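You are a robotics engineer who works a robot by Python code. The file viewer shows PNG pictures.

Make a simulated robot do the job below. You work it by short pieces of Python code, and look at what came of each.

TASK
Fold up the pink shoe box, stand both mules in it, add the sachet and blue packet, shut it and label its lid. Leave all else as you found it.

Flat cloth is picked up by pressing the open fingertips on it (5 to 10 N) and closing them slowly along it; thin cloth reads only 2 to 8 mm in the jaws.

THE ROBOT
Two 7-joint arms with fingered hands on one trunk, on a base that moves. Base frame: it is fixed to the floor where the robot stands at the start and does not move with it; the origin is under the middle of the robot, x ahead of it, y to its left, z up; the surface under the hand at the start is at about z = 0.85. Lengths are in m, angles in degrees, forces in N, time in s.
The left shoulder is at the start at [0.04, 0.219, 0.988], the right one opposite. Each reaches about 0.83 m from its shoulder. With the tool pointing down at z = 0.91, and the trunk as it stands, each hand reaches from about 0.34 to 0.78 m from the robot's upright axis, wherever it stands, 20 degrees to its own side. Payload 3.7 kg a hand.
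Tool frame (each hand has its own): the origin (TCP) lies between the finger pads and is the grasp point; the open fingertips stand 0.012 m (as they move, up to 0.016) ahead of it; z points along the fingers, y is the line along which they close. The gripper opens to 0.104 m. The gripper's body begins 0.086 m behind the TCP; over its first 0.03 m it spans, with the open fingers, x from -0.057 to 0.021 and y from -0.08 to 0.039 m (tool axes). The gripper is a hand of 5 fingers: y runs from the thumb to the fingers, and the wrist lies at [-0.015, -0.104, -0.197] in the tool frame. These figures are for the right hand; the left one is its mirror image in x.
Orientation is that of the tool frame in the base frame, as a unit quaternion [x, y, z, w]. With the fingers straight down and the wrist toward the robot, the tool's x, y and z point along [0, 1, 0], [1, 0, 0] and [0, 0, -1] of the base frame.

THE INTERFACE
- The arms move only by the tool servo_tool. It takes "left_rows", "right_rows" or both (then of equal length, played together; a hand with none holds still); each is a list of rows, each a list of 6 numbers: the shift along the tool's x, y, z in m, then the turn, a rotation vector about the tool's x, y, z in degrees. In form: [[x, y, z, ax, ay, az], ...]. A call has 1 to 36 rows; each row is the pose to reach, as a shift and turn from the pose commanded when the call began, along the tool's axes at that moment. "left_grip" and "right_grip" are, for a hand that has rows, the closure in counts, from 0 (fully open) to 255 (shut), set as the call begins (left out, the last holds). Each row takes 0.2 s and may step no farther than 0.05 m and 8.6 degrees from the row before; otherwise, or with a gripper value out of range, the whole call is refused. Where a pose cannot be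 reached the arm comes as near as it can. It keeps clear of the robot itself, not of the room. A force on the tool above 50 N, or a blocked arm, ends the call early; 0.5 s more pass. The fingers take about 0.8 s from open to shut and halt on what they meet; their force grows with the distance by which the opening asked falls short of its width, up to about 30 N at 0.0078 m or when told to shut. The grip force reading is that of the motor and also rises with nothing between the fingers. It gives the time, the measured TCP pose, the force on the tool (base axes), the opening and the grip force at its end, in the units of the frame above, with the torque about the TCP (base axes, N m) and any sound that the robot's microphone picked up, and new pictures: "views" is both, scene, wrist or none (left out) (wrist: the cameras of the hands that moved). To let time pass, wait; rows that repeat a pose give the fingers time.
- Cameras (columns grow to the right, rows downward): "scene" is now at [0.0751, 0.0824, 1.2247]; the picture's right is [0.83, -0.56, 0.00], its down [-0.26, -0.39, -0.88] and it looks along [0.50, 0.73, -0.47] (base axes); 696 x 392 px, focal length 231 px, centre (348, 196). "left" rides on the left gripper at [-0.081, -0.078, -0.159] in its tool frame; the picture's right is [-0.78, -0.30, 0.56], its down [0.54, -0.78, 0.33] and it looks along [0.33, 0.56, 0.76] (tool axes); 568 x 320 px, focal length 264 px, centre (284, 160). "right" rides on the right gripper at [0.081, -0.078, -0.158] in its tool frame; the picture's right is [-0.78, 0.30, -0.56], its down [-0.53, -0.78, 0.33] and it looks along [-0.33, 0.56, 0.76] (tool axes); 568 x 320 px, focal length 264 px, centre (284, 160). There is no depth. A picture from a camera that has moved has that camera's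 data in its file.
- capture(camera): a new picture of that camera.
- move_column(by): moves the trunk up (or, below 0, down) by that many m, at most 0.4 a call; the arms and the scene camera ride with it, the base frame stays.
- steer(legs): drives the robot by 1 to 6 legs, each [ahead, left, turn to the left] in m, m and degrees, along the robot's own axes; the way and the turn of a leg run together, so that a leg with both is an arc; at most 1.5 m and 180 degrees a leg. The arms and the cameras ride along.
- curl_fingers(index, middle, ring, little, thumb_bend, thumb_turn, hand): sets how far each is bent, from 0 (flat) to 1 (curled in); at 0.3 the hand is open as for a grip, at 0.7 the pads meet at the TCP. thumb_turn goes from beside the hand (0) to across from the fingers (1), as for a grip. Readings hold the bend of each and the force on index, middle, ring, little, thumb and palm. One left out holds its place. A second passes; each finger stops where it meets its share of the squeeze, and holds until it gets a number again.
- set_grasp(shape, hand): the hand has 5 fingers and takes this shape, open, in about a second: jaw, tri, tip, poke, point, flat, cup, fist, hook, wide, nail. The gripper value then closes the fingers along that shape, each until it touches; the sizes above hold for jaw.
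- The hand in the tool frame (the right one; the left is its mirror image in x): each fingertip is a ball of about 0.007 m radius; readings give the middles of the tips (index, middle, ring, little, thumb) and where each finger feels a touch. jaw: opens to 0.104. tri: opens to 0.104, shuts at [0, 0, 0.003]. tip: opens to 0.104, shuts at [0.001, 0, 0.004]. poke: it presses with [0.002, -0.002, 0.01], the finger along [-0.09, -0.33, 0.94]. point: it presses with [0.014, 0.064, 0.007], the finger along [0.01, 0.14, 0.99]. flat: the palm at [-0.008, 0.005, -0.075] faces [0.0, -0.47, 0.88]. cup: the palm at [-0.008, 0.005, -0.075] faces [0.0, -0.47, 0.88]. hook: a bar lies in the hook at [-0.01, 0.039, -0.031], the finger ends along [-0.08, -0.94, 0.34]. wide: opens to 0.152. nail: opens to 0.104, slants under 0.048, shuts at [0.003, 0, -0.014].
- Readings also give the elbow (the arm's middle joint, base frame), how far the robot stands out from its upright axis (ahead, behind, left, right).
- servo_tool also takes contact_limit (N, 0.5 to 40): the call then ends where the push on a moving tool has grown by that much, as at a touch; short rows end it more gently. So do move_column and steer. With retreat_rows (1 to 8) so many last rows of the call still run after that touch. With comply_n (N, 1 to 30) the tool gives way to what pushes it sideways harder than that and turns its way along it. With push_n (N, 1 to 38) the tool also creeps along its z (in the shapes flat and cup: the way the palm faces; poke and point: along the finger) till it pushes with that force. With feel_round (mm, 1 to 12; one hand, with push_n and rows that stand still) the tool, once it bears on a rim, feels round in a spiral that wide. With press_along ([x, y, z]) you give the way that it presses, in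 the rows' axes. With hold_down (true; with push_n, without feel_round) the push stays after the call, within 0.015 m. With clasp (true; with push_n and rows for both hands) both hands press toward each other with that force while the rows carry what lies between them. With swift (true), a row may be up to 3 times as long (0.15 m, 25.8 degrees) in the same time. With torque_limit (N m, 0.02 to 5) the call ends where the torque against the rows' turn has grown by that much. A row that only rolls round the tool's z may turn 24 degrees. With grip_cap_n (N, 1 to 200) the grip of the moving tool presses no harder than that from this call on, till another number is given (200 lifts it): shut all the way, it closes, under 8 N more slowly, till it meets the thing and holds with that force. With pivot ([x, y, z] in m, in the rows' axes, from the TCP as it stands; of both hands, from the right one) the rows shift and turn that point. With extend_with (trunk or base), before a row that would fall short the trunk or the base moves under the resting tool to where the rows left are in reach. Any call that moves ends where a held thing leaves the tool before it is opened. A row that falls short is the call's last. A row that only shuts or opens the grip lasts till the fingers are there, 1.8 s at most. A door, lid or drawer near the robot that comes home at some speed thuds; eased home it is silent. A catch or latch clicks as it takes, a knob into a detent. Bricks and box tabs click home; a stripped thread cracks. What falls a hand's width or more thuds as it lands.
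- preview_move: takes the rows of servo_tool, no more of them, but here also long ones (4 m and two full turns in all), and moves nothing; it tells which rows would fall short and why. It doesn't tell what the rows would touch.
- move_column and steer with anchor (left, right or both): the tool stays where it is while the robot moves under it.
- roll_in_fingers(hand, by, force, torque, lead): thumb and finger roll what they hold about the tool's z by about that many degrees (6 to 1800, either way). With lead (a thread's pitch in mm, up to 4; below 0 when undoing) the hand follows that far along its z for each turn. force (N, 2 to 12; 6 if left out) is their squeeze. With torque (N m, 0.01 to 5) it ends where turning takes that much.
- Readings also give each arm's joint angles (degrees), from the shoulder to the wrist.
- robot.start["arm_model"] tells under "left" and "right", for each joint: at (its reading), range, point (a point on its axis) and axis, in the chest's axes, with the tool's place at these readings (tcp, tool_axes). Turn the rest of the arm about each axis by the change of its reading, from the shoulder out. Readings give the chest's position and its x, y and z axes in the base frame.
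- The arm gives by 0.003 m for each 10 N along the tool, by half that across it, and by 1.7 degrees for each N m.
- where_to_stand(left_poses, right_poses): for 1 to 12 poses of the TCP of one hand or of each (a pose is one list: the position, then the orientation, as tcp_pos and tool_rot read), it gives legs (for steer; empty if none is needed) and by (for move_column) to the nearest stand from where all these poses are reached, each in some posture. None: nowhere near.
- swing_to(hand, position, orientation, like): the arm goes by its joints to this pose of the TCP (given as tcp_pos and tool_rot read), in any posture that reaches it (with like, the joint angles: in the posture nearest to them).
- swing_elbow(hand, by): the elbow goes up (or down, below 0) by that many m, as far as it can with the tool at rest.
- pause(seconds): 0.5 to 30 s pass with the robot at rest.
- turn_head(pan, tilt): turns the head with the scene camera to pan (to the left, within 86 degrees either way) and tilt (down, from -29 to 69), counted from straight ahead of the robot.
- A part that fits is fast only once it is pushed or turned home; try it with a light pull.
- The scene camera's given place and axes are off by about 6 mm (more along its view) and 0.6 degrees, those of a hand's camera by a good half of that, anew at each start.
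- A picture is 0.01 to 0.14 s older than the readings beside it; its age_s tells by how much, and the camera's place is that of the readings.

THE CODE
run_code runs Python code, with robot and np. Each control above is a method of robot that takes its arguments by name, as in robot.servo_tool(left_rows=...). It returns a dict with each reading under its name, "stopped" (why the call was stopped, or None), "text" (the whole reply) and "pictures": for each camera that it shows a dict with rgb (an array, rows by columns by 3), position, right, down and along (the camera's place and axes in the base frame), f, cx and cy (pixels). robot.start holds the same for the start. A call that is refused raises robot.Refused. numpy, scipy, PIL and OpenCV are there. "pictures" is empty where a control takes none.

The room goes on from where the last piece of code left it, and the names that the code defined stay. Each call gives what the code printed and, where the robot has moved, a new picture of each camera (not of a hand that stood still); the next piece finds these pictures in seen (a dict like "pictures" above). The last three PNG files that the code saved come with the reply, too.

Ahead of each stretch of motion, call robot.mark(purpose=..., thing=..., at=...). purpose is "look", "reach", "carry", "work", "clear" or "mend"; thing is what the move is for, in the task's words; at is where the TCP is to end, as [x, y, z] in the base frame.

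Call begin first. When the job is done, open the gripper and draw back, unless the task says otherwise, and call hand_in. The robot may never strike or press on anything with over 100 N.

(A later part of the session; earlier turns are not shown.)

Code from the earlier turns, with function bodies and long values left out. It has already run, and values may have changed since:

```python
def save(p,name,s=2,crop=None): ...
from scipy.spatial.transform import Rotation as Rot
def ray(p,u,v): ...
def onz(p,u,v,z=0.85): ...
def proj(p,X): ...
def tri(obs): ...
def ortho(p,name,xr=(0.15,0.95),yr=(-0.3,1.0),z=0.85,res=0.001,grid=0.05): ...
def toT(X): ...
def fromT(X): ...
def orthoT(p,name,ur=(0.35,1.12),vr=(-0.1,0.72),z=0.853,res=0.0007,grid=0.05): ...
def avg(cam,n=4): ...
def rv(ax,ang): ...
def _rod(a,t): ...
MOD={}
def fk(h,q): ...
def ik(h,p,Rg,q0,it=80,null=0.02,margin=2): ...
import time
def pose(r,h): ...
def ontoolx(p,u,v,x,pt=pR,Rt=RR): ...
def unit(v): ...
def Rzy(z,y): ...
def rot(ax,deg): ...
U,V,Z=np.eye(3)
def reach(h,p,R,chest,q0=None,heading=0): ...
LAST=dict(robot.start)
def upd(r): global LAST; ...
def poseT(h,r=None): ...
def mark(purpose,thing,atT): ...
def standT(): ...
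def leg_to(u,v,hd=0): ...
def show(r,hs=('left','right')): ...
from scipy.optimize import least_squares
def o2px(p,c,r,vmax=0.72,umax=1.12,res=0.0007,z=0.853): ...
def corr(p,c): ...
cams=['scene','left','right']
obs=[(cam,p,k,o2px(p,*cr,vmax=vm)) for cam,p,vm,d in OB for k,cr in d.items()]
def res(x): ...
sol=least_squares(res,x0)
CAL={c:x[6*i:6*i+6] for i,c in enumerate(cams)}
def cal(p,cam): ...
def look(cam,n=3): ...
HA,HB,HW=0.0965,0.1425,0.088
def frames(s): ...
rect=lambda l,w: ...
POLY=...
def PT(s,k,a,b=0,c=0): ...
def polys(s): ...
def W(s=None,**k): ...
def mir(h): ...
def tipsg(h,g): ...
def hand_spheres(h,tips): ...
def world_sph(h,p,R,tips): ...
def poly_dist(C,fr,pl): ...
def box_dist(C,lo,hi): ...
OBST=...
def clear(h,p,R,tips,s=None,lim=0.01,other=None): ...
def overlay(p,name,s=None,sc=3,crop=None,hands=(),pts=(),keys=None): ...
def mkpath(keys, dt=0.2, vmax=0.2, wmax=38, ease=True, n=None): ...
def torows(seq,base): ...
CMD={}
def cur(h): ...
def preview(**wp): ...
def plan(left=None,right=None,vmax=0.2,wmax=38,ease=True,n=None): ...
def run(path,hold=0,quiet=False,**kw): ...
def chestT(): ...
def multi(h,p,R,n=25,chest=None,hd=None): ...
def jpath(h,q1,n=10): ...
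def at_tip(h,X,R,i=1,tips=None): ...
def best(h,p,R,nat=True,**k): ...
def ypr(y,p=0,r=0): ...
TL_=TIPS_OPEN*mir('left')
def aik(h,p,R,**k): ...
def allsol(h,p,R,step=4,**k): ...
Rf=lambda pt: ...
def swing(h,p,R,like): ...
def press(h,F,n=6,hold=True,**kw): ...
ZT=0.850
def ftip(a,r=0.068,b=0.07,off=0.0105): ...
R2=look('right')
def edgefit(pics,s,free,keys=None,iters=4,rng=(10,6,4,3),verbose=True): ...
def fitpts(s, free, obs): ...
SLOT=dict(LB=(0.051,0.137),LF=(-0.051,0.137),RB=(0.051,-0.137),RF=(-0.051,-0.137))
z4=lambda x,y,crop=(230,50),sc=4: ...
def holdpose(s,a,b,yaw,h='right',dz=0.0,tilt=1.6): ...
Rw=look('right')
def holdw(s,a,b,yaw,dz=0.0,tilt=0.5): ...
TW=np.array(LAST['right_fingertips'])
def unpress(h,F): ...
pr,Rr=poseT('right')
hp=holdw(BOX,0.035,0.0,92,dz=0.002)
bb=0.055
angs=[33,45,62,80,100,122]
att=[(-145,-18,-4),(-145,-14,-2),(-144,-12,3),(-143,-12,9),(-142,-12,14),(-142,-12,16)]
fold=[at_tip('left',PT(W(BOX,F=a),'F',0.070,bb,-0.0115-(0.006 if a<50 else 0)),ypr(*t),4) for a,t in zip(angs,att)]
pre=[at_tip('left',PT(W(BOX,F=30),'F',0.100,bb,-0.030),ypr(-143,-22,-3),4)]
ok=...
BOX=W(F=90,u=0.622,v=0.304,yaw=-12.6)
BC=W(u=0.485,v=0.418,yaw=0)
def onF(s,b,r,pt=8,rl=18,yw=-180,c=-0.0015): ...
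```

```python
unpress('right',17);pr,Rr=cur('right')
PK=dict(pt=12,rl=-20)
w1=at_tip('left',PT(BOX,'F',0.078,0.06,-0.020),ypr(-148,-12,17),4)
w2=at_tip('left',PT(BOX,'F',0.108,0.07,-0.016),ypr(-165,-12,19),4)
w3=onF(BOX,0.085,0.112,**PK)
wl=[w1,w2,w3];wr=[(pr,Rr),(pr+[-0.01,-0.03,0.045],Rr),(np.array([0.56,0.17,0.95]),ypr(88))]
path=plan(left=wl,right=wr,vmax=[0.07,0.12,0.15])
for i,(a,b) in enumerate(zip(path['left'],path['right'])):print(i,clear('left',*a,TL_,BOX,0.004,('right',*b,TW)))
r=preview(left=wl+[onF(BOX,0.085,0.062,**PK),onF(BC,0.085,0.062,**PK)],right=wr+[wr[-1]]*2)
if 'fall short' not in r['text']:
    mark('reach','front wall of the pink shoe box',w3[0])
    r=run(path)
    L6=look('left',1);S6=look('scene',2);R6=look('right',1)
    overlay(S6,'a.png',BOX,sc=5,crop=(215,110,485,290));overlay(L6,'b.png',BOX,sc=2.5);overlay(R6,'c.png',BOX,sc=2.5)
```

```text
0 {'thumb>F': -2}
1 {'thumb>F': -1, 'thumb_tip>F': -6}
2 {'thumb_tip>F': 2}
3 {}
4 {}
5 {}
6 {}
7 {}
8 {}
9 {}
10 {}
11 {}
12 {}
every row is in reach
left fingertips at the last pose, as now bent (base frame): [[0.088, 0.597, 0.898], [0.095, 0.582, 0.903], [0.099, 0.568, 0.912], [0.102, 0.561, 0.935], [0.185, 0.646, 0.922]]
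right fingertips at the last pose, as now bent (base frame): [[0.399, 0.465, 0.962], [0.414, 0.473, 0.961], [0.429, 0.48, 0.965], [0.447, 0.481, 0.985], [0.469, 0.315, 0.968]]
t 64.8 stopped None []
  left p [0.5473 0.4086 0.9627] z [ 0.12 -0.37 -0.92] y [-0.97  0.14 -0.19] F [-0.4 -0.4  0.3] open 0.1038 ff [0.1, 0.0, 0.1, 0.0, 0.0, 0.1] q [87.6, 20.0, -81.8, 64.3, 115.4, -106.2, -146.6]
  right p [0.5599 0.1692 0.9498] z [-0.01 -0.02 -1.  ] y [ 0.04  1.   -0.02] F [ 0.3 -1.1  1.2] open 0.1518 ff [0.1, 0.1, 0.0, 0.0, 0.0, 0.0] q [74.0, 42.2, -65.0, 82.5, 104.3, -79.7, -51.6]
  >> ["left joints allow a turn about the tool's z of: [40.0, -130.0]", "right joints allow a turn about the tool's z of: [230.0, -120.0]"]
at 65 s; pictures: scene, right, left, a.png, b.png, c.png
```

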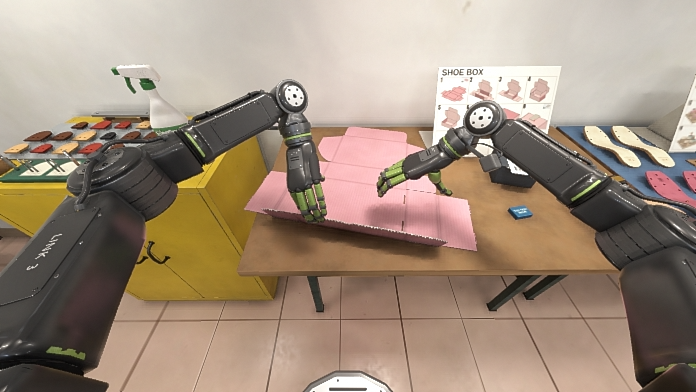

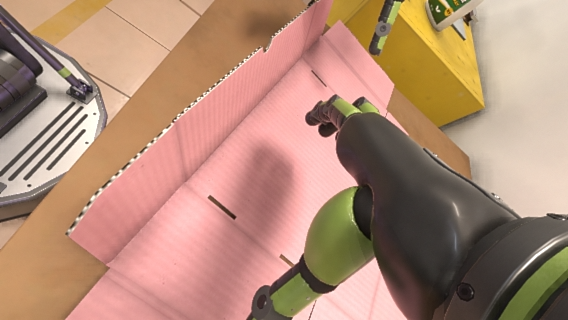

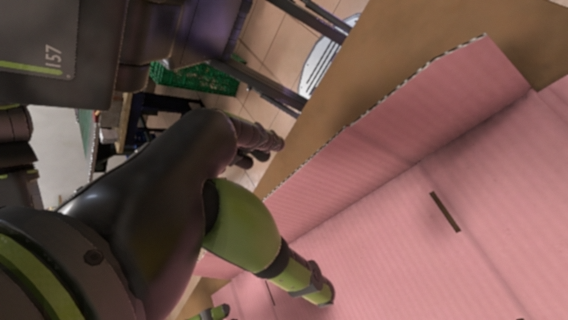

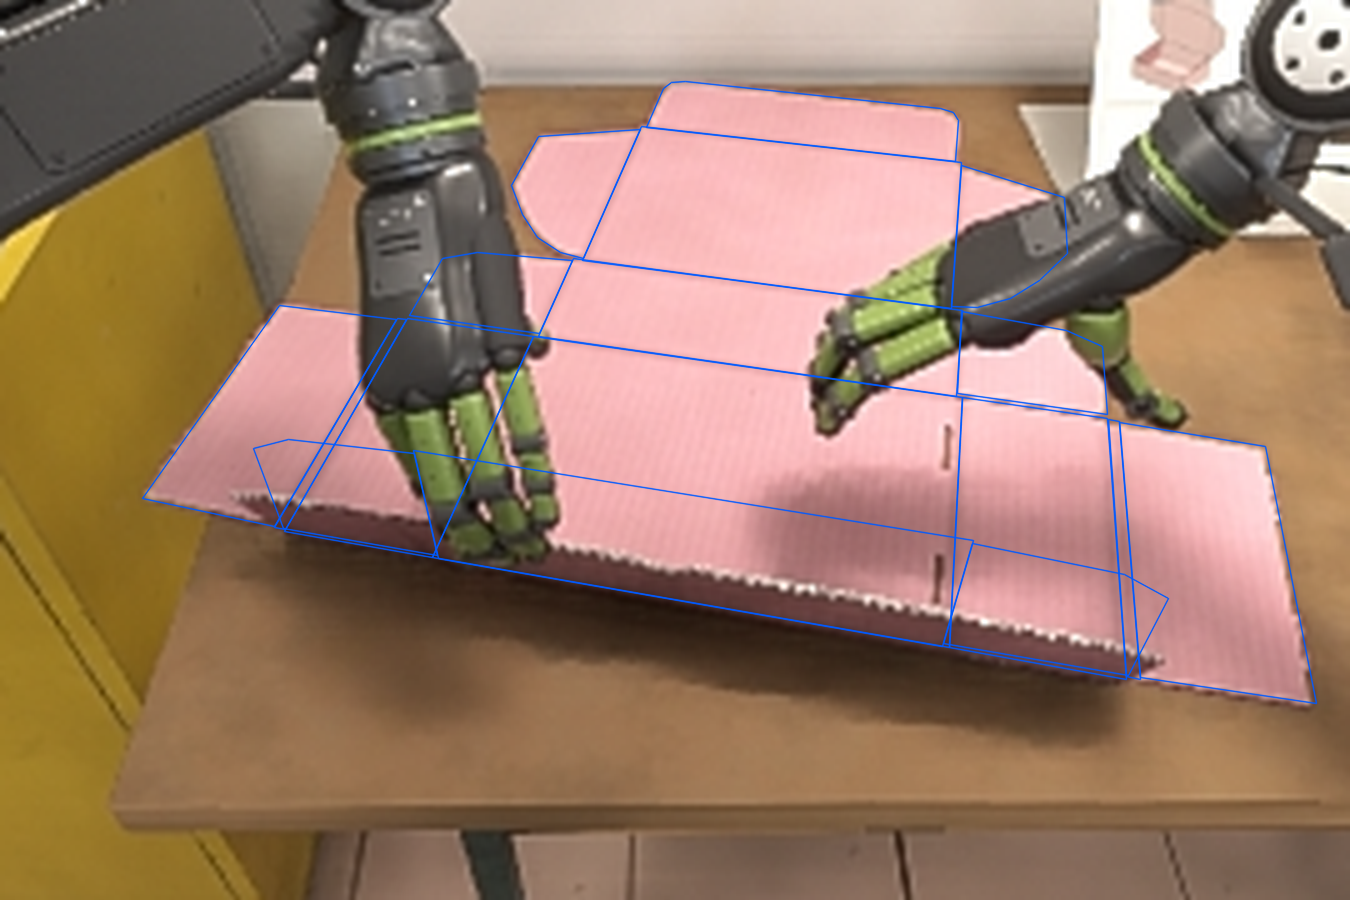

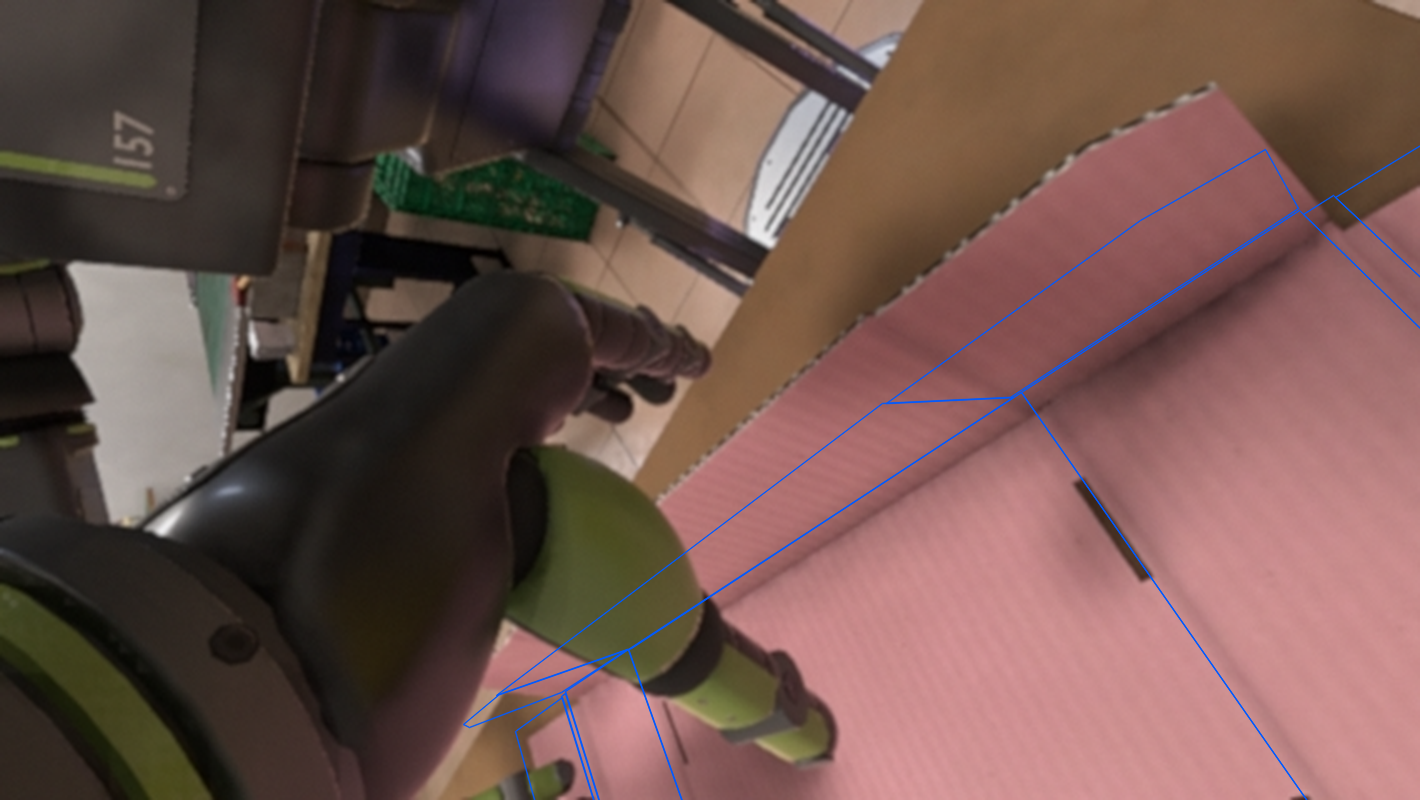

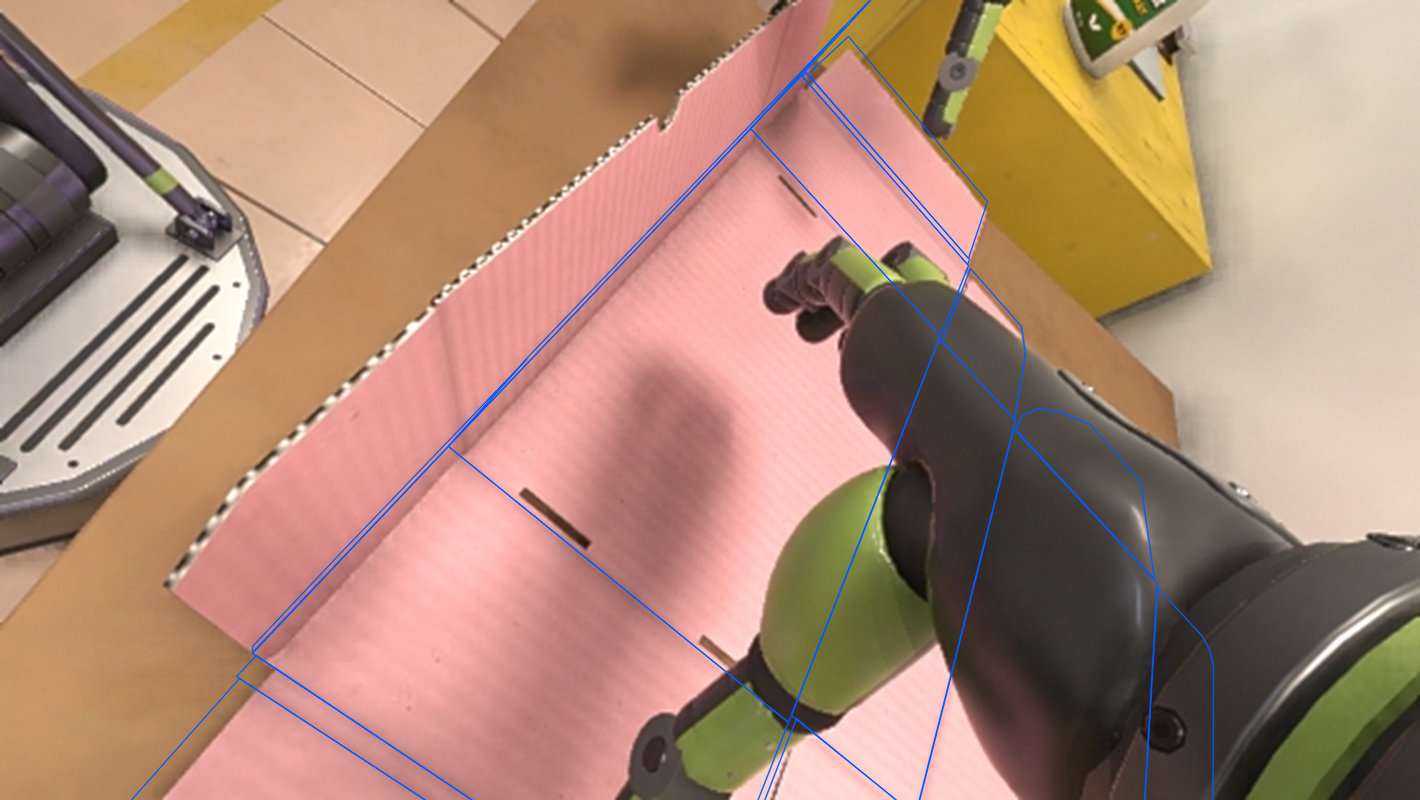

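```python
def raw(p,cam):
    c=CAL[cam];R2=np.stack([p['right'],p['down'],p['along']],1);Rc=R2@Rot.from_rotvec(c[3:6]).as_matrix().T
    q=dict(p);q['position']=p['position']-Rc@c[:3];q['right'],q['down'],q['along']=Rc.T;return q
zz=lambda x,y,sc=2.5,crop=(0,0):np.array([(x+0.5)/sc-0.5+crop[0],(y+0.5)/sc-0.5+crop[1]])
s5=lambda x,y:zz(x,y,5,(215,110))
L6r,R6r,S6r,R2r,Rwr=raw(L6,'left'),raw(R6,'right'),raw(S6,'scene'),raw(R2,'right'),raw(Rw,'right')
ob2=[('left',L6r,'LF',zz(1112,530)),('right',R6r,'RF',zz(555,518)),('right',R6r,'LF',zz(797,196)),('right',R6r,'LIf',zz(849,50)),('right',R6r,'LIb',zz(986,207)),
('scene',S6r,'RB',s5(947,447)),('scene',S6r,'RF',s5(938,579)),('scene',S6r,'RIf',s5(1312,703)),('scene',S6r,'RIb',s5(1264,447)),('scene',S6r,'LIf',s5(145,497)),('scene',S6r,'LIb',s5(279,305)),
('right',Rwr,'LF',zz(623,130)),('right',Rwr,'LIb',zz(915,119))]
names=sorted({o[2] for o in obs})
x1=np.r_[np.concatenate([CAL[c] for c in cams]),0.8525,sol.x[19:],0.046,0.0,-13.4]
def res2(x):
    C={c:x[6*i:6*i+6] for i,c in enumerate(cams)};out=[];c0=np.array([0.576,0.3052])
    for j,(cam,p,k,px) in enumerate(obs+ob2):
        i=names.index(k);X=x[19+2*i:21+2*i]
        if j>=len(obs):X=rot(Z,x[-1])[:2,:2]@(X-c0)+c0+x[-3:-1]
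        out+=list((proj(corr(p,C[cam]),fromT([*X,x[18]-(0.0025 if k=='TC' else 0)]))-px)/0.5)
    for c in cams:
        s=1 if c=='scene' else 0.55
        out+=list(C[c][:3]/(0.004*s))+list(C[c][3:]/(0.007*s))
    out.append((x[18]-0.8525)/0.0005)
    return np.array(out)
sol2=least_squares(res2,x1,x_scale=np.r_[np.full(len(x1)-1,0.001),0.2]);x=sol2.x
print((sol2.fun[2*len(obs):-19]*0.5).round(1),np.sqrt(np.mean(sol2.fun[:2*len(obs)]**2))*0.5)
CAL={c:x[6*i:6*i+6] for i,c in enumerate(cams)};print(CAL,x[18],x[-3:])
PP={k:x[19+2*i:21+2*i] for i,k in enumerate(names)};print(PP)
c_=np.mean([PP[k] for k in('LB','LF','RB','RF')],0);print(c_,{k:rot(Z,-0.8)[:2,:2]@(v-c_) for k,v in PP.items()})
L6,R6,S6=cal(L6r,'left'),cal(R6r,'right'),cal(S6r,'scene')
BOX=fitpts(W(F=65,z=0.8525),['u','v','yaw','F'],[(L6,zz(1112,530),'base',SLOT['LF']),(R6,zz(555,518),'base',SLOT['RF']),(R6,zz(797,196),'base',SLOT['LF']),(S6,s5(947,447),'base',SLOT['RB']),
 (R6,zz(437,313),'F',(HW,-0.1,HW,0.1)),(R6,zz(650,124),'F',(HW,-0.1,HW,0.1)),(L6,zz(800,373),'F',(HW,-0.1,HW,0.1))])
overlay(S6,'a.png',BOX,sc=5,crop=(215,110,485,290));overlay(L6,'b.png',BOX,sc=2.5);overlay(R6,'c.png',BOX,sc=2.5)
```

```text
[-0.3 -0.2 -0.2 -0.   0.2 -0.7 -0.1 -1.4  0.3  0.3  0.   0.   0.3 -0.4 -0.3 -0.3 -0.6  0.1 -0.1  0.  -0.2  0.1  0.6  0.4 -0.2  1.1] 0.325046402284134
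{'scene': array([ 0.0026, -0.0016, -0.0007, -0.0092, -0.0026,  0.0003]), 'left': array([-0.0028,  0.0019, -0.0013, -0.0001,  0.0044, -0.0037]), 'right': array([ 0.0033,  0.0011, -0.0053,  0.0007, -0.0019,  0.0035])} 0.8521831919717553 [  0.0483  -0.0001 -13.4407]
{'LB': array([0.6291, 0.4445]), 'LF': array([0.5259, 0.4423]), 'LIb': array([0.6649, 0.6329]), 'LIf': array([0.4838, 0.6289]), 'Lfl': array([0.9177, 0.5226]), 'RB': array([0.6315, 0.1695]), 'RF': array([0.5298, 0.1674]), 'RIb': array([ 0.6742, -0.0181]), 'RIf': array([ 0.4928, -0.0205]), 'Rfl': array([0.9198, 0.1   ]), 'TC': array([0.4161, 0.6015])}
[0.5791 0.3059] {'LB': array([0.0519, 0.1379]), 'LF': array([-0.0512,  0.1371]), 'LIb': array([0.0904, 0.3257]), 'LIf': array([-0.0907,  0.3242]), 'Lfl': array([0.3416, 0.2119]), 'RB': array([ 0.0505, -0.1372]), 'RF': array([-0.0512, -0.1378]), 'RIb': array([ 0.0906, -0.3253]), 'RIf': array([-0.0909, -0.3252]), 'Rfl': array([ 0.3378, -0.2107]), 'TC': array([-0.1588,  0.2978])}
{'u': 0.6278, 'v': 0.3051, 'yaw': -12.3515, 'F': 67.2694} res [-0.9 -0.2  1.1  0.1  0.2 -0.8 -0.1 -0.4  0.9 -0.3 -0.9]
at 65 s; pictures: a.png, b.png, c.png
```

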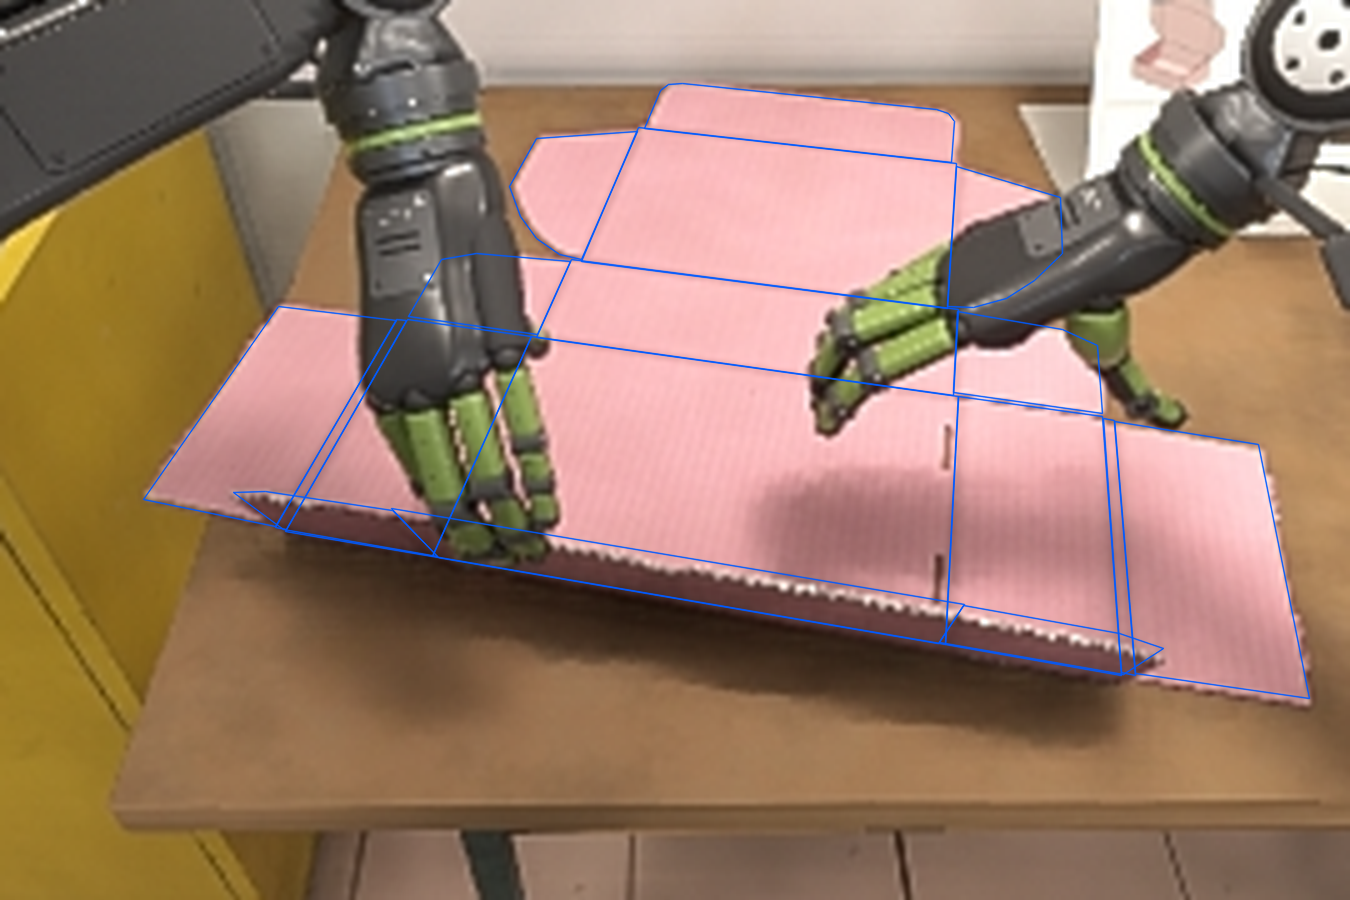

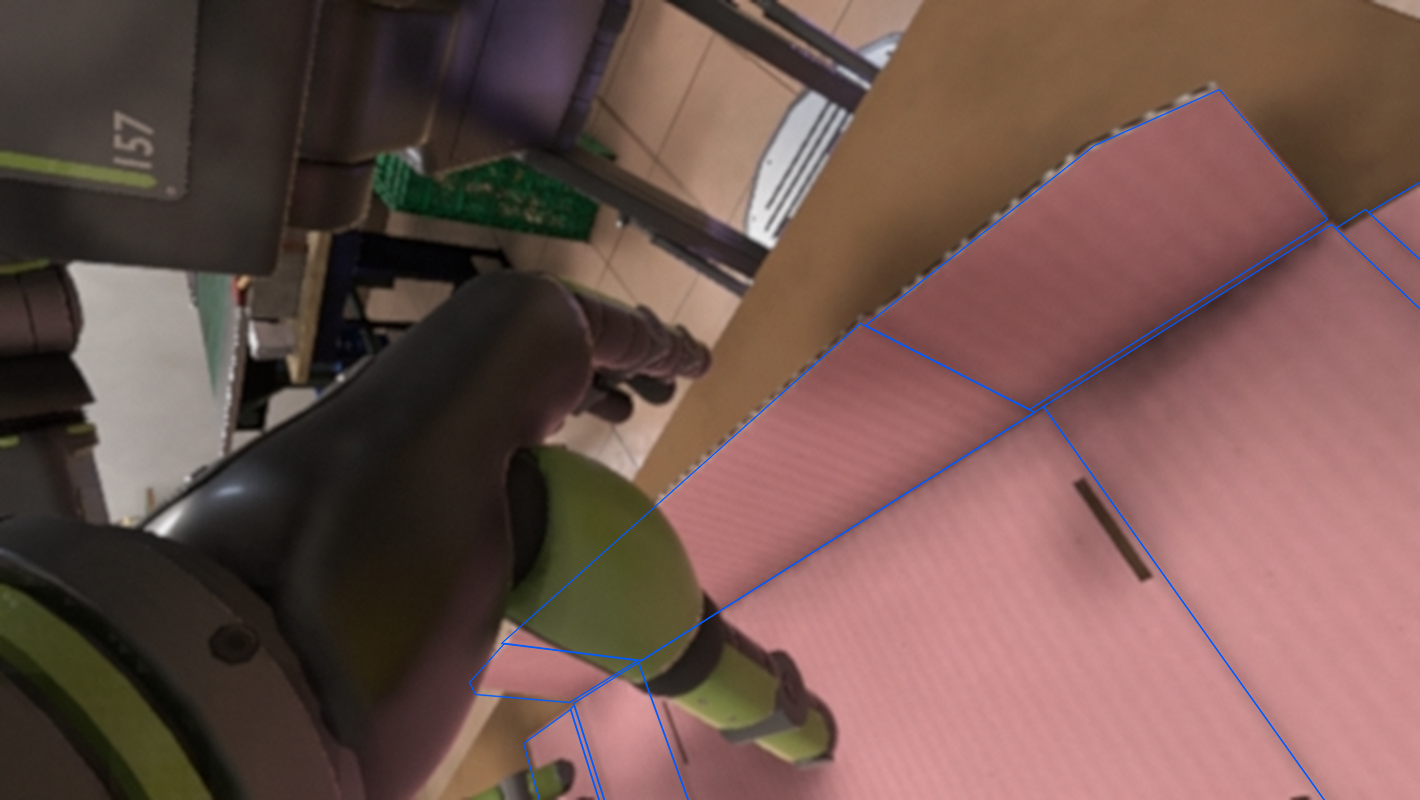

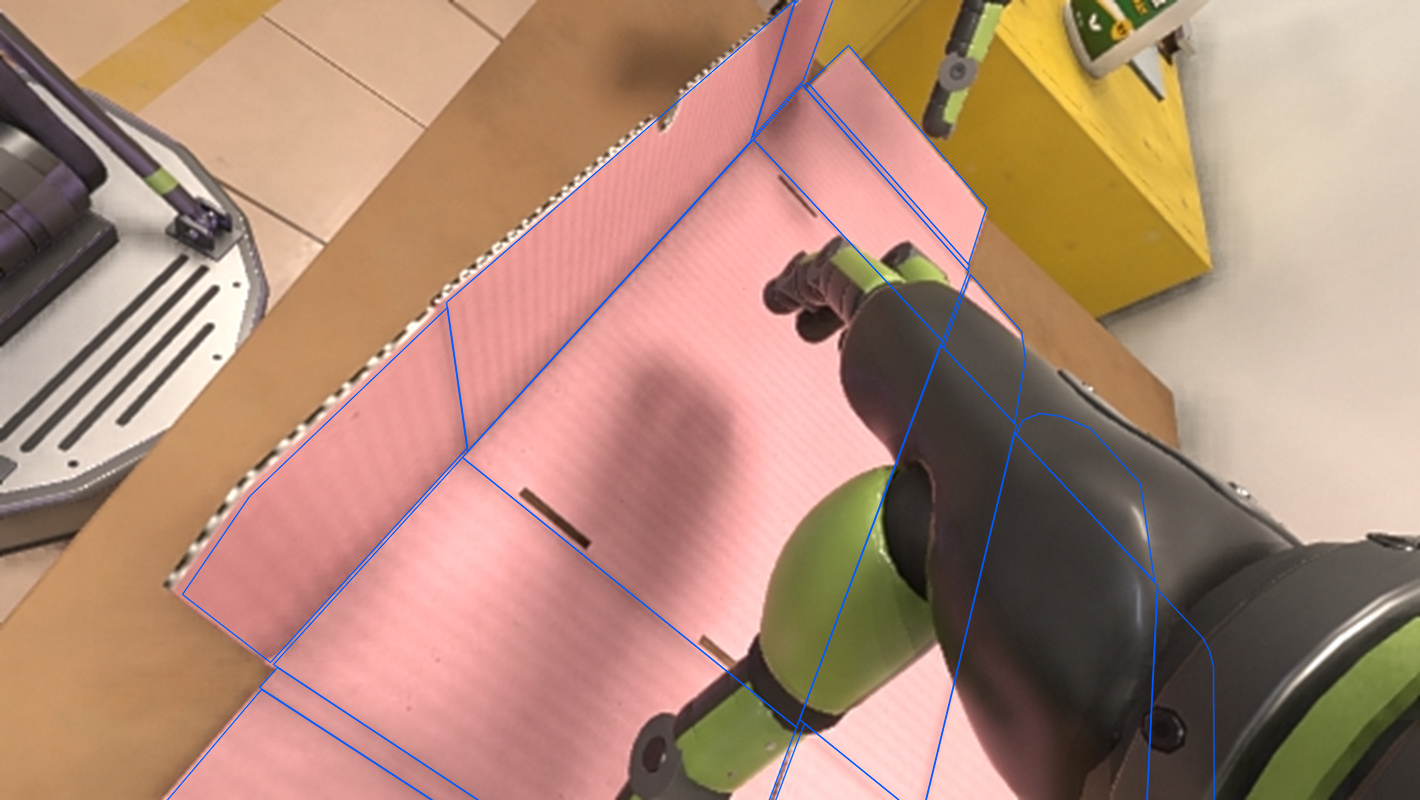

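```python
BOX=W(u=0.6275,v=0.305,yaw=-12.5,z=0.8525,F=67);ZB=0.8525
OBST['table']=([0.416,-0.56,ZT-0.025],[1.085,0.602,ZT])
def fkT(h,q,chest=None,hd=None):
    c,hd0=chestT();c=c if chest is None else np.array(chest);Rc=rot(Z,hd0 if hd is None else hd)
    x,R,pts,_=fk(h,q);return Rc@x+c,Rc@R,pts@Rc.T+c
def arm_sph(pts):
    return np.array([[*(pts[3]+(pts[5]-pts[3])*t),0.055-0.012*t] for t in np.linspace(0,0.85,5)])
def body_sph(h,q,tips,**k):
    p,R,pts=fkT(h,q,**k);return np.vstack([world_sph(h,p,R,tips)[0],arm_sph(pts)])
def optpose(h,X,tip,tips,s,q0,Rp,contact=(),other=None,mg=0.010,wR=0.06,wq=0.012,chest=None,hd=None,wX=1000,nfev=25,jm=28,extra=None,obst=None,free=('_tip',)):
    Sl,N=hand_spheres(h,tips);Fm=frames(s) if s else {};t=np.array(tips)[tip] if np.isscalar(tip) else np.array(tip)
    nm=['idx','mid','ring','lit','thumb'];N=N+['arm']*5;m=MOD[h]['rng']
    cf=np.array([any(n.startswith(nm[i]) for i in(([tip] if tip==4 else [0,1,2]) if np.isscalar(tip) else [0,1,2,3,4])) for n in N])
    big=np.array([n in('wrist','cam','arm') for n in N]);M=np.where(big,mg+0.008,mg)
    c,hd0=chestT();c=c if chest is None else np.array(chest);hd=hd0 if hd is None else hd
    def res(q):
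        p,R,pts=fkT(h,q,c,hd);A=arm_sph(pts);C=np.vstack([Sl[:,:3]@R.T+p,A[:,:3]]);r=np.r_[Sl[:,3],A[:,3]]
        o=[(p+R@t-X)*wX,Rot.from_matrix(R@Rp.T).as_rotvec(degrees=True)*wR,(q-q0)*wq]
        mgq=np.minimum(q-m[:,0],m[:,1]-q);o.append(np.maximum(np.array([jm,jm,jm,jm*0.6,jm,jm,jm])-mgq,0)*0.15);o.append([max(q[1]-72,0)*0.2,max(q[5]+20,0)*0.2,max(28-q[3],0)*0.2])
        pen=np.zeros(len(C))
        for k in Fm:
            if k in('TL','TR'):continue
            d=poly_dist(C,Fm[k],POLY[k])-r-0.001
            pen+=np.maximum((np.where(cf,-0.0005,M) if k in contact else M)-d,0)**2
        for k,(lo,hi) in (obst or OBST).items():pen+=np.maximum((np.where(cf,0.002,M) if k=='table' else M+0.015)-(box_dist(C,lo,hi)-r),0)**2
        if other is not None:pen+=np.maximum(0.028-(np.linalg.norm(C[:,None]-other[None,:,:3],axis=-1)-r[:,None]-other[None,:,3]).min(1),0)**2
        o.append(np.sqrt(pen+1e-12)*400)
        if extra:o.append(np.atleast_1d(extra(p,R,q)))
        return np.concatenate(o)
    so=least_squares(res,np.array(q0,float),max_nfev=nfev,diff_step=1e-4,x_scale=5.)
    p,R,pts=fkT(h,so.x,c,hd);p=X-R@t
    return p,R,so.x
def qn(h): return np.array(LAST[h+'_joint angles'],float)
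def qik(h,p,R,q0=None,**k):
    Q,EL=aik(h,p,R,**k)
    if not len(Q):return None
    q0=qn(h) if q0 is None else q0;m=MOD[h]['rng'];mgq=np.minimum(Q-m[:,0],m[:,1]-Q)
    return Q[np.argmin(np.linalg.norm(Q-q0,axis=1)+1.5*np.maximum(30-mgq,0).sum(1))]
def clear2(h,p,R,tips,s,other=None,lim=0.006):
    c=clear(h,p,R,tips,s,lim)
    if other is not None:
        S,N=world_sph(h,p,R,tips);d=(np.linalg.norm(S[:,None,:3]-other[None,:,:3],axis=-1)-S[:,None,3]-other[None,:,3]).min(1)
        if d.min()<0.03:c[N[d.argmin()]+'>other']=round(d.min()*1000)
    return c
def seqopt(h,keys,tips,q0,Rp,other=None,**k):
    out=[]
    for X,tip,s,contact in keys:
        p,R,q=optpose(h,X,tip,tips,s,q0,Rp,contact,other,**k);q0,Rp=q,R;out.append((p,R))
        print(p.round(3),'z',R[:,2].round(2),'y',R[:,1].round(2),q.round(0),clear2(h,p,R,tips,s,other))
    return out,q0
hp=holdw(BOX,0.035,0.0,92,dz=0.003);qh=qik('right',*hp);OR=body_sph('right',qh,TW)
t0=time.time()
angs=[70,90,110,130,145,153]
keys=[(PT(W(BOX,F=a),'F',0.072,0.06,-0.0115),4,W(BOX,F=a),('F',)) for a in angs]
R0_=ypr(-160,-10,16);fold,q=seqopt('left',keys,TL_,qik('left',*at_tip('left',keys[0][0],R0_,4)),R0_,OR);print(time.time()-t0)
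```

```text
[0.456 0.372 0.908] z [ 0.25 -0.2  -0.95] y [-0.93 -0.34 -0.17] [  80.   30.  -84.   97.  110.  -81. -102.] {'thumb_tip>F': 3}
[0.479 0.367 0.916] z [ 0.26 -0.2  -0.94] y [-0.92 -0.34 -0.18] [  81.   27.  -83.   91.  111.  -83. -104.] {'thumb_tip>F': 4}
[0.504 0.361 0.915] z [ 0.27 -0.2  -0.94] y [-0.92 -0.34 -0.19] [  82.   24.  -83.   84.  111.  -84. -108.] {'thumb_tip>F': 3}
[0.527 0.356 0.905] z [ 0.27 -0.2  -0.94] y [-0.92 -0.35 -0.19] [  81.   21.  -83.   77.  110.  -84. -112.] {'thumb_tip>F': 4}
[0.542 0.352 0.893] z [ 0.28 -0.2  -0.94] y [-0.92 -0.35 -0.2 ] [  80.   19.  -84.   72.  110.  -84. -115.] {'thumb_tip>F': 4}
[0.548 0.351 0.885] z [ 0.28 -0.2  -0.94] y [-0.91 -0.35 -0.2 ] [  80.   18.  -84.   70.  109.  -84. -116.] {'thumb_tip>F': 4}
1.2470884323120117
at 65 s; pictures: none, as the robot has not moved
```

```python
Ra=fold[0][1]
pre=[at_tip('left',PT(BOX,'F',0.112,0.065,-0.012),Ra,4),at_tip('left',PT(BOX,'F',0.095,0.06,-0.024),Ra,4),at_tip('left',PT(BOX,'F',0.074,0.06,-0.018),Ra,4)]
wr=[(hp[0]+[-0.02,-0.03,0.045],hp[1]),(hp[0]+[0,0,0.015],hp[1]),hp]
path=plan(left=pre,right=wr,vmax=[0.16,0.12,0.08])
for i,(a,b) in enumerate(zip(path['left'],path['right'])):print(i,clear('left',*a,TL_,BOX,0.004,('right',*b,TW)),clear('right',*b,TW,BOX,0.002))
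fold[-1]=at_tip('left',PT(W(BOX,F=155),'F',0.072,0.06,-0.0115),fold[-1][1],4)
r=preview(left=pre+fold,right=wr+[hp]*len(fold))
if 'fall short' not in r['text']:
    mark('reach','front wall of the pink shoe box',pre[-1][0])
    r=run(path)
    mark('work','front wall of the pink shoe box',fold[-1][0])
    r=press('right',16,n=4)
    r=run(plan(left=fold,vmax=0.07),hold=3,views='both');show(r,['right']);P7={k:cal(v,k) for k,v in r['pictures'].items()};R7=look('right',1)
    back=[fold[3],fold[2],at_tip('left',PT(W(BOX,F=88),'F',0.080,0.06,-0.016),Ra,4),at_tip('left',PT(W(BOX,F=88),'F',0.108,0.07,-0.016),Ra,4),onF(W(BOX,F=88),0.085,0.112,**PK)]
    mark('reach','front wall of the pink shoe box',back[-1][0])
    r=run(plan(left=back,vmax=0.13))
    L8=look('left',1);S8=look('scene',2);R8=look('right',1)
    overlay(R7,'a.png',W(BOX,F=153),sc=2.5);overlay(L8,'b.png',W(BOX,F=88),sc=2.5);overlay(R8,'c.png',W(BOX,F=88),sc=2.5)
```

```text
0 {} {}
1 {} {}
2 {} {}
3 {} {}
4 {} {}
5 {} {}
6 {} {}
7 {} {}
8 {} {}
every row is in reach
left fingertips at the last pose, as now bent (base frame): [[0.309, 0.515, 0.867], [0.32, 0.503, 0.871], [0.329, 0.49, 0.879], [0.335, 0.483, 0.902], [0.393, 0.594, 0.894]]
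right fingertips at the last pose, as now bent (base frame): [[0.448, 0.626, 0.858], [0.464, 0.631, 0.856], [0.48, 0.636, 0.86], [0.499, 0.634, 0.88], [0.495, 0.468, 0.861]]
t 67.0 stopped None []
  left p [0.4476 0.3763 0.9044] z [ 0.25 -0.2  -0.95] y [-0.92 -0.34 -0.17] F [-0.4 -0.3 -0.2] open 0.1038 ff [0.0, 0.0, 0.0, 0.0, 0.1, 0.0] q [81.8, 31.2, -86.2, 99.3, 111.3, -78.5, -100.8]
  right p [0.6621 0.2961 0.8469] z [-0.01 -0.01 -1.  ] y [ 0.18  0.98 -0.01] F [-1.5 -1.7  4.3] open 0.1514 ff [0.0, 3.7, 0.1, 0.0, 0.0, 0.1] q [72.4, 11.3, -69.3, 42.2, 96.6, -67.0, -58.6]
  >> ['right_touch: [-, [-0.0101, 0.0877, -0.0065], -, -, -]', "left joints allow a turn about the tool's z of: [120.0, -180.0]", "right joints allow a turn about the tool's z of: [150.0, -10.0]"]
  [right off target by 0.0044 m, 0.2 deg]
t 68.3 stopped None []
  right p [0.6616 0.2963 0.8447] z [ 0.    0.01 -1.  ] y [0.18 0.98 0.01] F [-4.7 -2.7 15.9] open 0.152 ff [0.1, 11.5, 0.0, 0.0, 3.7, 0.0] q [71.8, 11.1, -68.5, 41.3, 97.0, -66.4, -60.2]
  >> ['left_mean force: [0.28, 0.15, 0.03]', 'right_mean force: [-0.87, -3.19, 11.43]', 'right_touch: [-, [-0.0102, 0.0896, -0.0067], -, -, [0.0, -0.0838, -0.0088]]', "right joints allow a turn about the tool's z of: [150.0, -10.0]"]
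  [left off target by 0.0075 m, 1.4 deg]
t 71.4 stopped None []
  left p [0.5487 0.3541 0.89  ] z [ 0.3  -0.19 -0.93] y [-0.91 -0.36 -0.22] F [-11.6   2.4  11.2] open 0.0998 ff [0.0, 0.0, 0.0, 0.0, 15.6, 0.1] q [81.3, 18.1, -85.6, 70.2, 109.8, -82.8, -115.2]
  >> ['left_mean force: [-12.15, -3.05, 11.2]', 'left_touch: [-, -, -, -, [0.0013, -0.0671, 0.0052]]', 'right_mean force: [3.62, 1.45, 14.27]', 'right_touch: [-, [-0.0099, 0.0875, -0.0072], -, -, [-0.0006, -0.0841, -0.0101]]', "left joints allow a turn about the tool's z of: [80.0, -80.0]"]
t 71.4 stopped None []
  right p [0.6631 0.299  0.8445] z [ 0.01  0.01 -1.  ] y [0.19 0.98 0.01] F [ 4.8 -0.3 14.5] open 0.152 ff [0.1, 11.3, 0.1, 0.0, 3.8, 0.1] q [71.7, 10.5, -68.4, 40.1, 96.9, -65.8, -60.5]
  [left off target by 0.0100 m, 1.2 deg]
t 74.0 stopped None []
  left p [0.5494 0.4094 0.9549] z [ 0.11 -0.38 -0.92] y [-0.97  0.15 -0.18] F [-0.7  0.7 -0.3] open 0.1007 ff [0.0, 0.0, 0.1, 0.0, 0.0, 0.0] q [86.7, 19.0, -81.8, 61.9, 114.9, -106.6, -148.8]
  >> ['right_touch: [-, [-0.0094, 0.0867, -0.0055], -, -, [-0.0003, -0.0836, -0.0097]]', "left joints allow a turn about the tool's z of: [30.0, -130.0]"]
at 74 s; pictures: scene, right, left, a.png, b.png, c.png
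```

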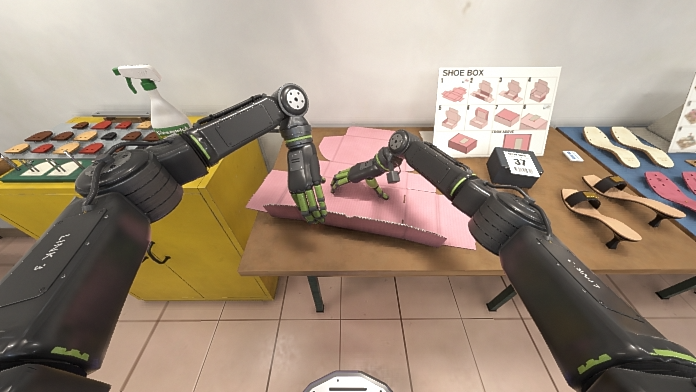

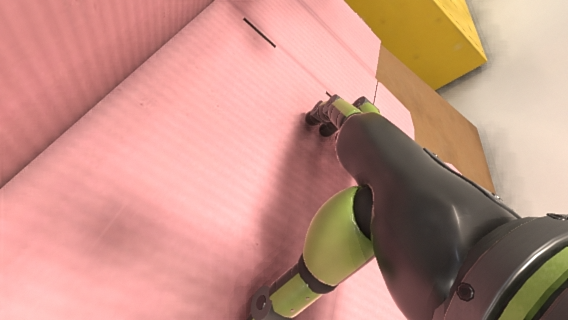

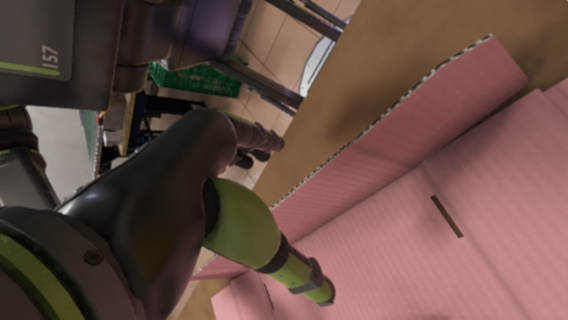

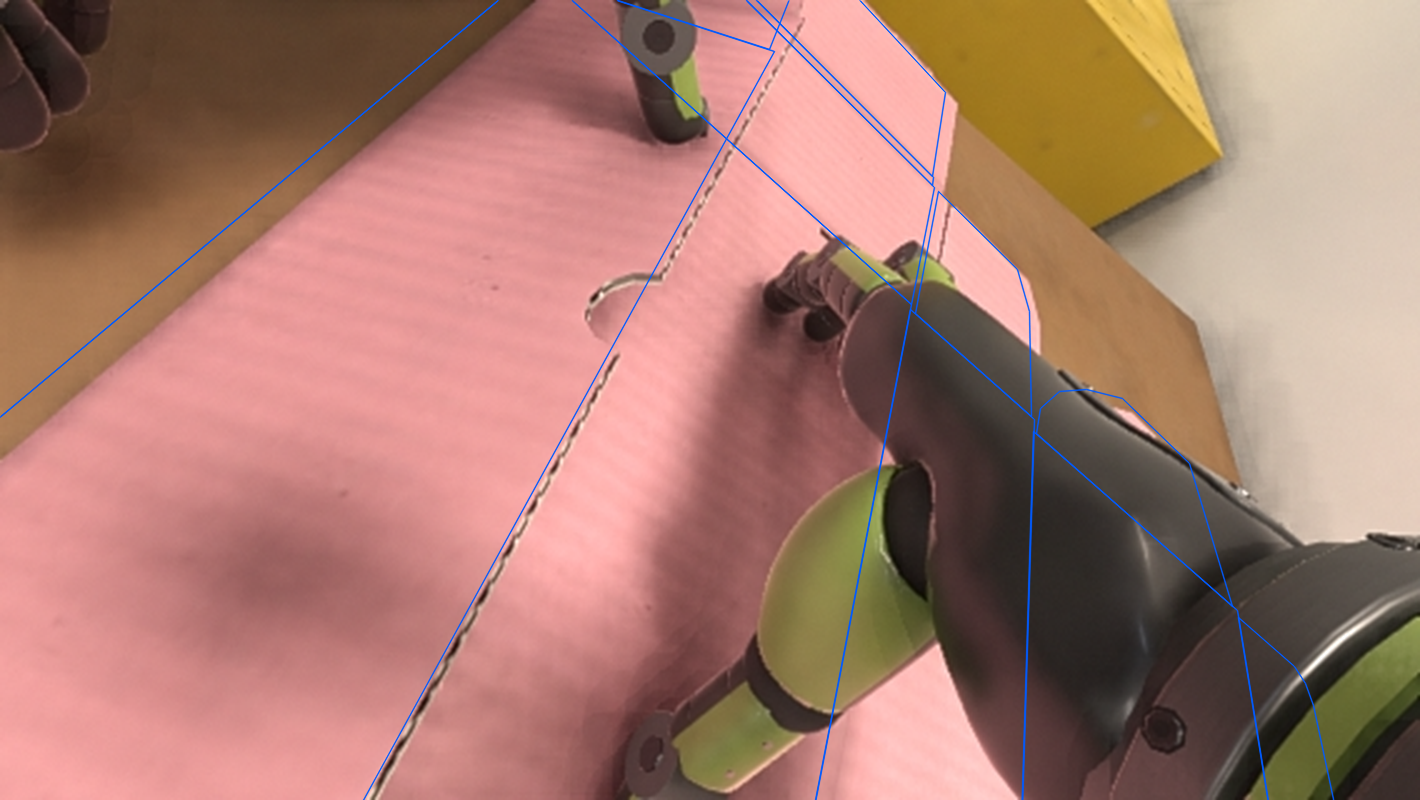

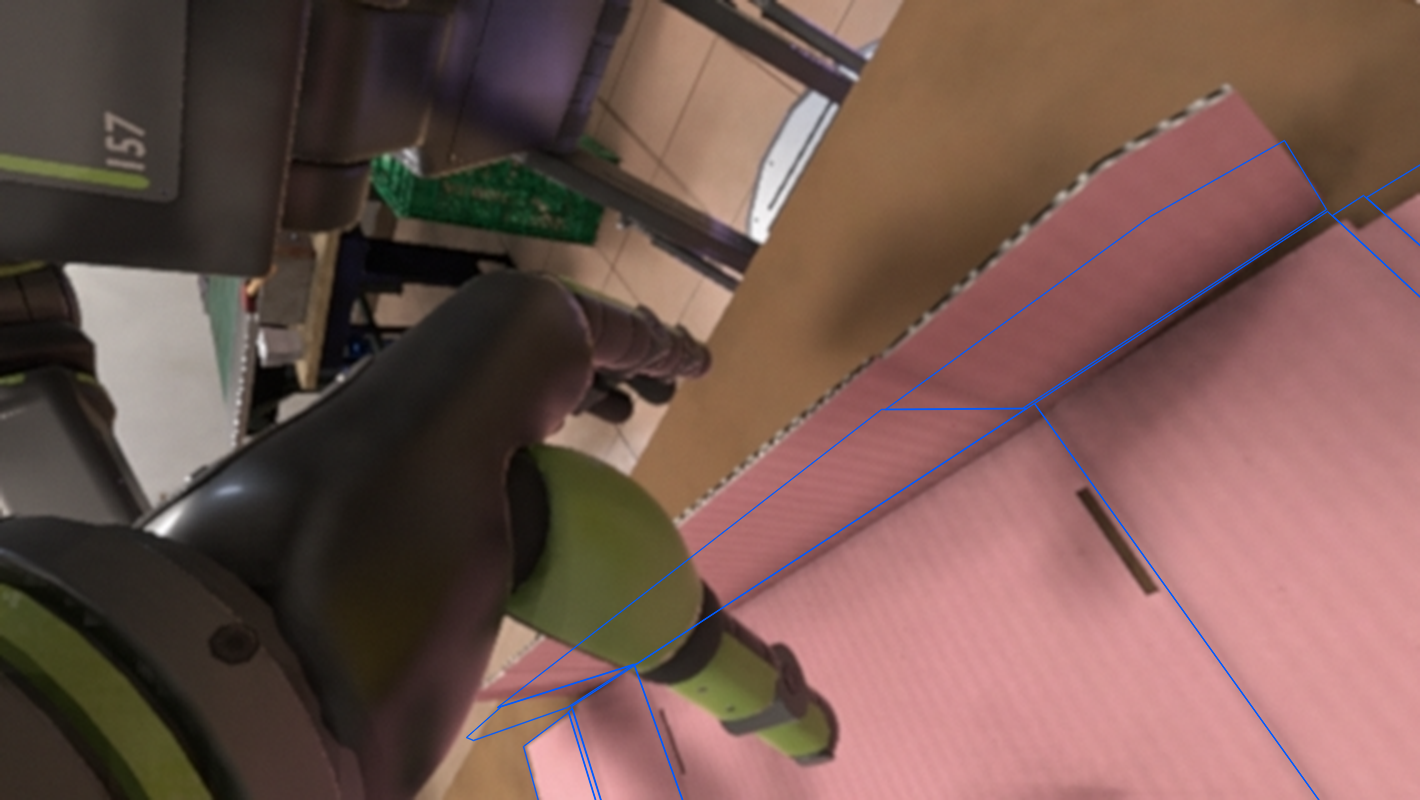

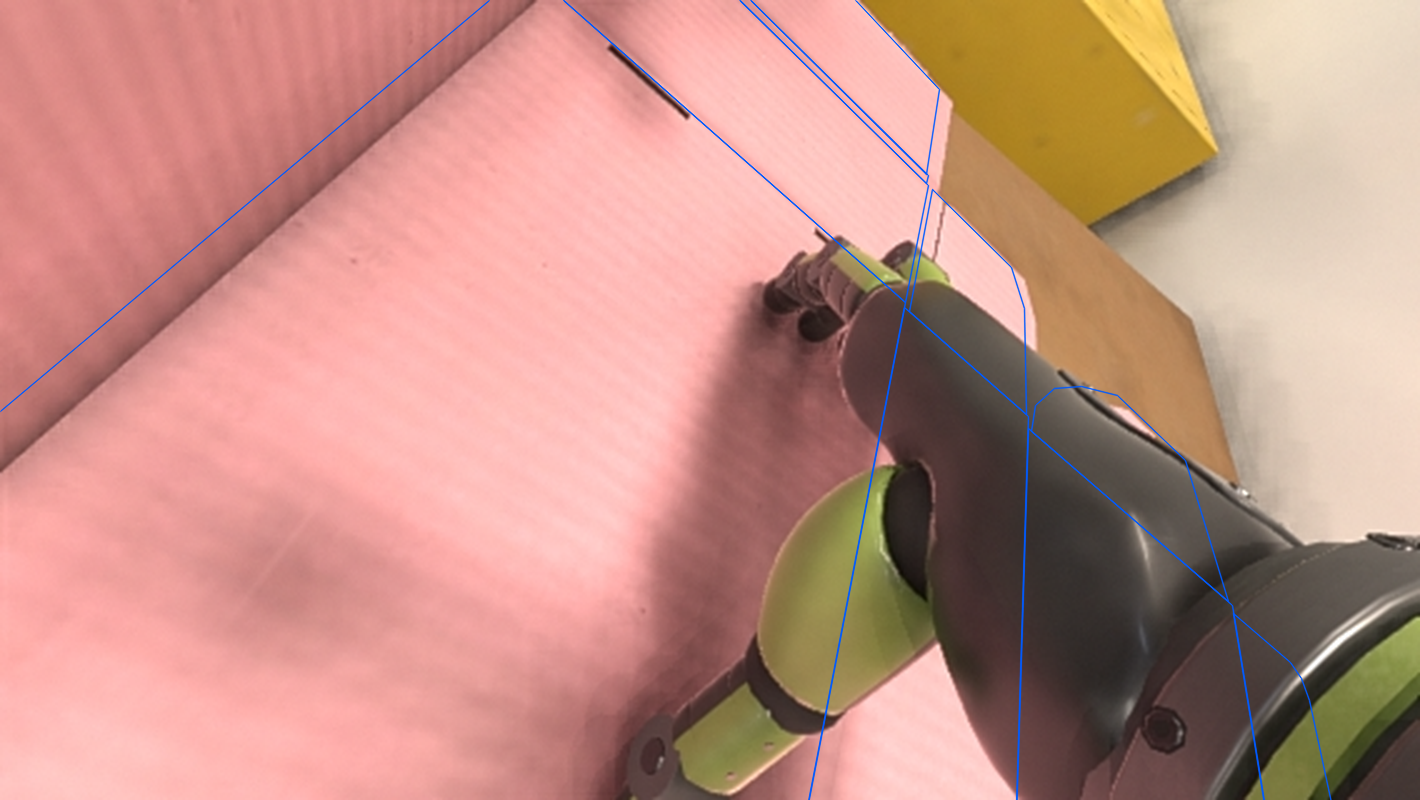

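```python
BOX=fitpts(W(F=72),['u','v','yaw','F','FL'],[(L8,zz(1117,542),'base',SLOT['LF']),(R8,zz(649,82),'base',SLOT['LF']),(R8,zz(952,102),'IL',(0.0855,0.091)),(R8,zz(200,295),'base',(-HA,-0.1,-HA,0.1)),
 (L8,zz(800,428),'F',(HW,-0.1,HW,0.1)),(L8,zz(690,522),'F',(HW,-0.1,HW,0.1)),(L8,zz(1232,92),'FL',(0.093,0.069))])
B7=fitpts(W(F=140,FL=0),['F'],[(R7,zz(618,357),'F',(HW,-0.1,HW,0.1)),(R7,zz(380,790),'F',(HW,-0.1,HW,0.1)),(R7,zz(700,215),'F',(HW,-0.1,HW,0.1))])
overlay(P7['scene'],'a.png',B7,sc=5,crop=(215,110,485,290));overlay(P7['scene'],'b.png',None,sc=5,crop=(215,110,485,290));overlay(S8,'c.png',BOX,sc=5,crop=(215,110,485,290))
```

```text
{'u': 0.6344, 'v': 0.3041, 'yaw': -12.6433, 'F': 75.81, 'FL': -5.6271} res [ 1.3  2.9 -1.7  0.3 -1.7 -1.5  0.8 -0.3  0.3  0.1 -0.2]
{'F': 143.6753} res [ 0.2 -1.3  2.1]
at 74 s; pictures: a.png, b.png, c.png
```

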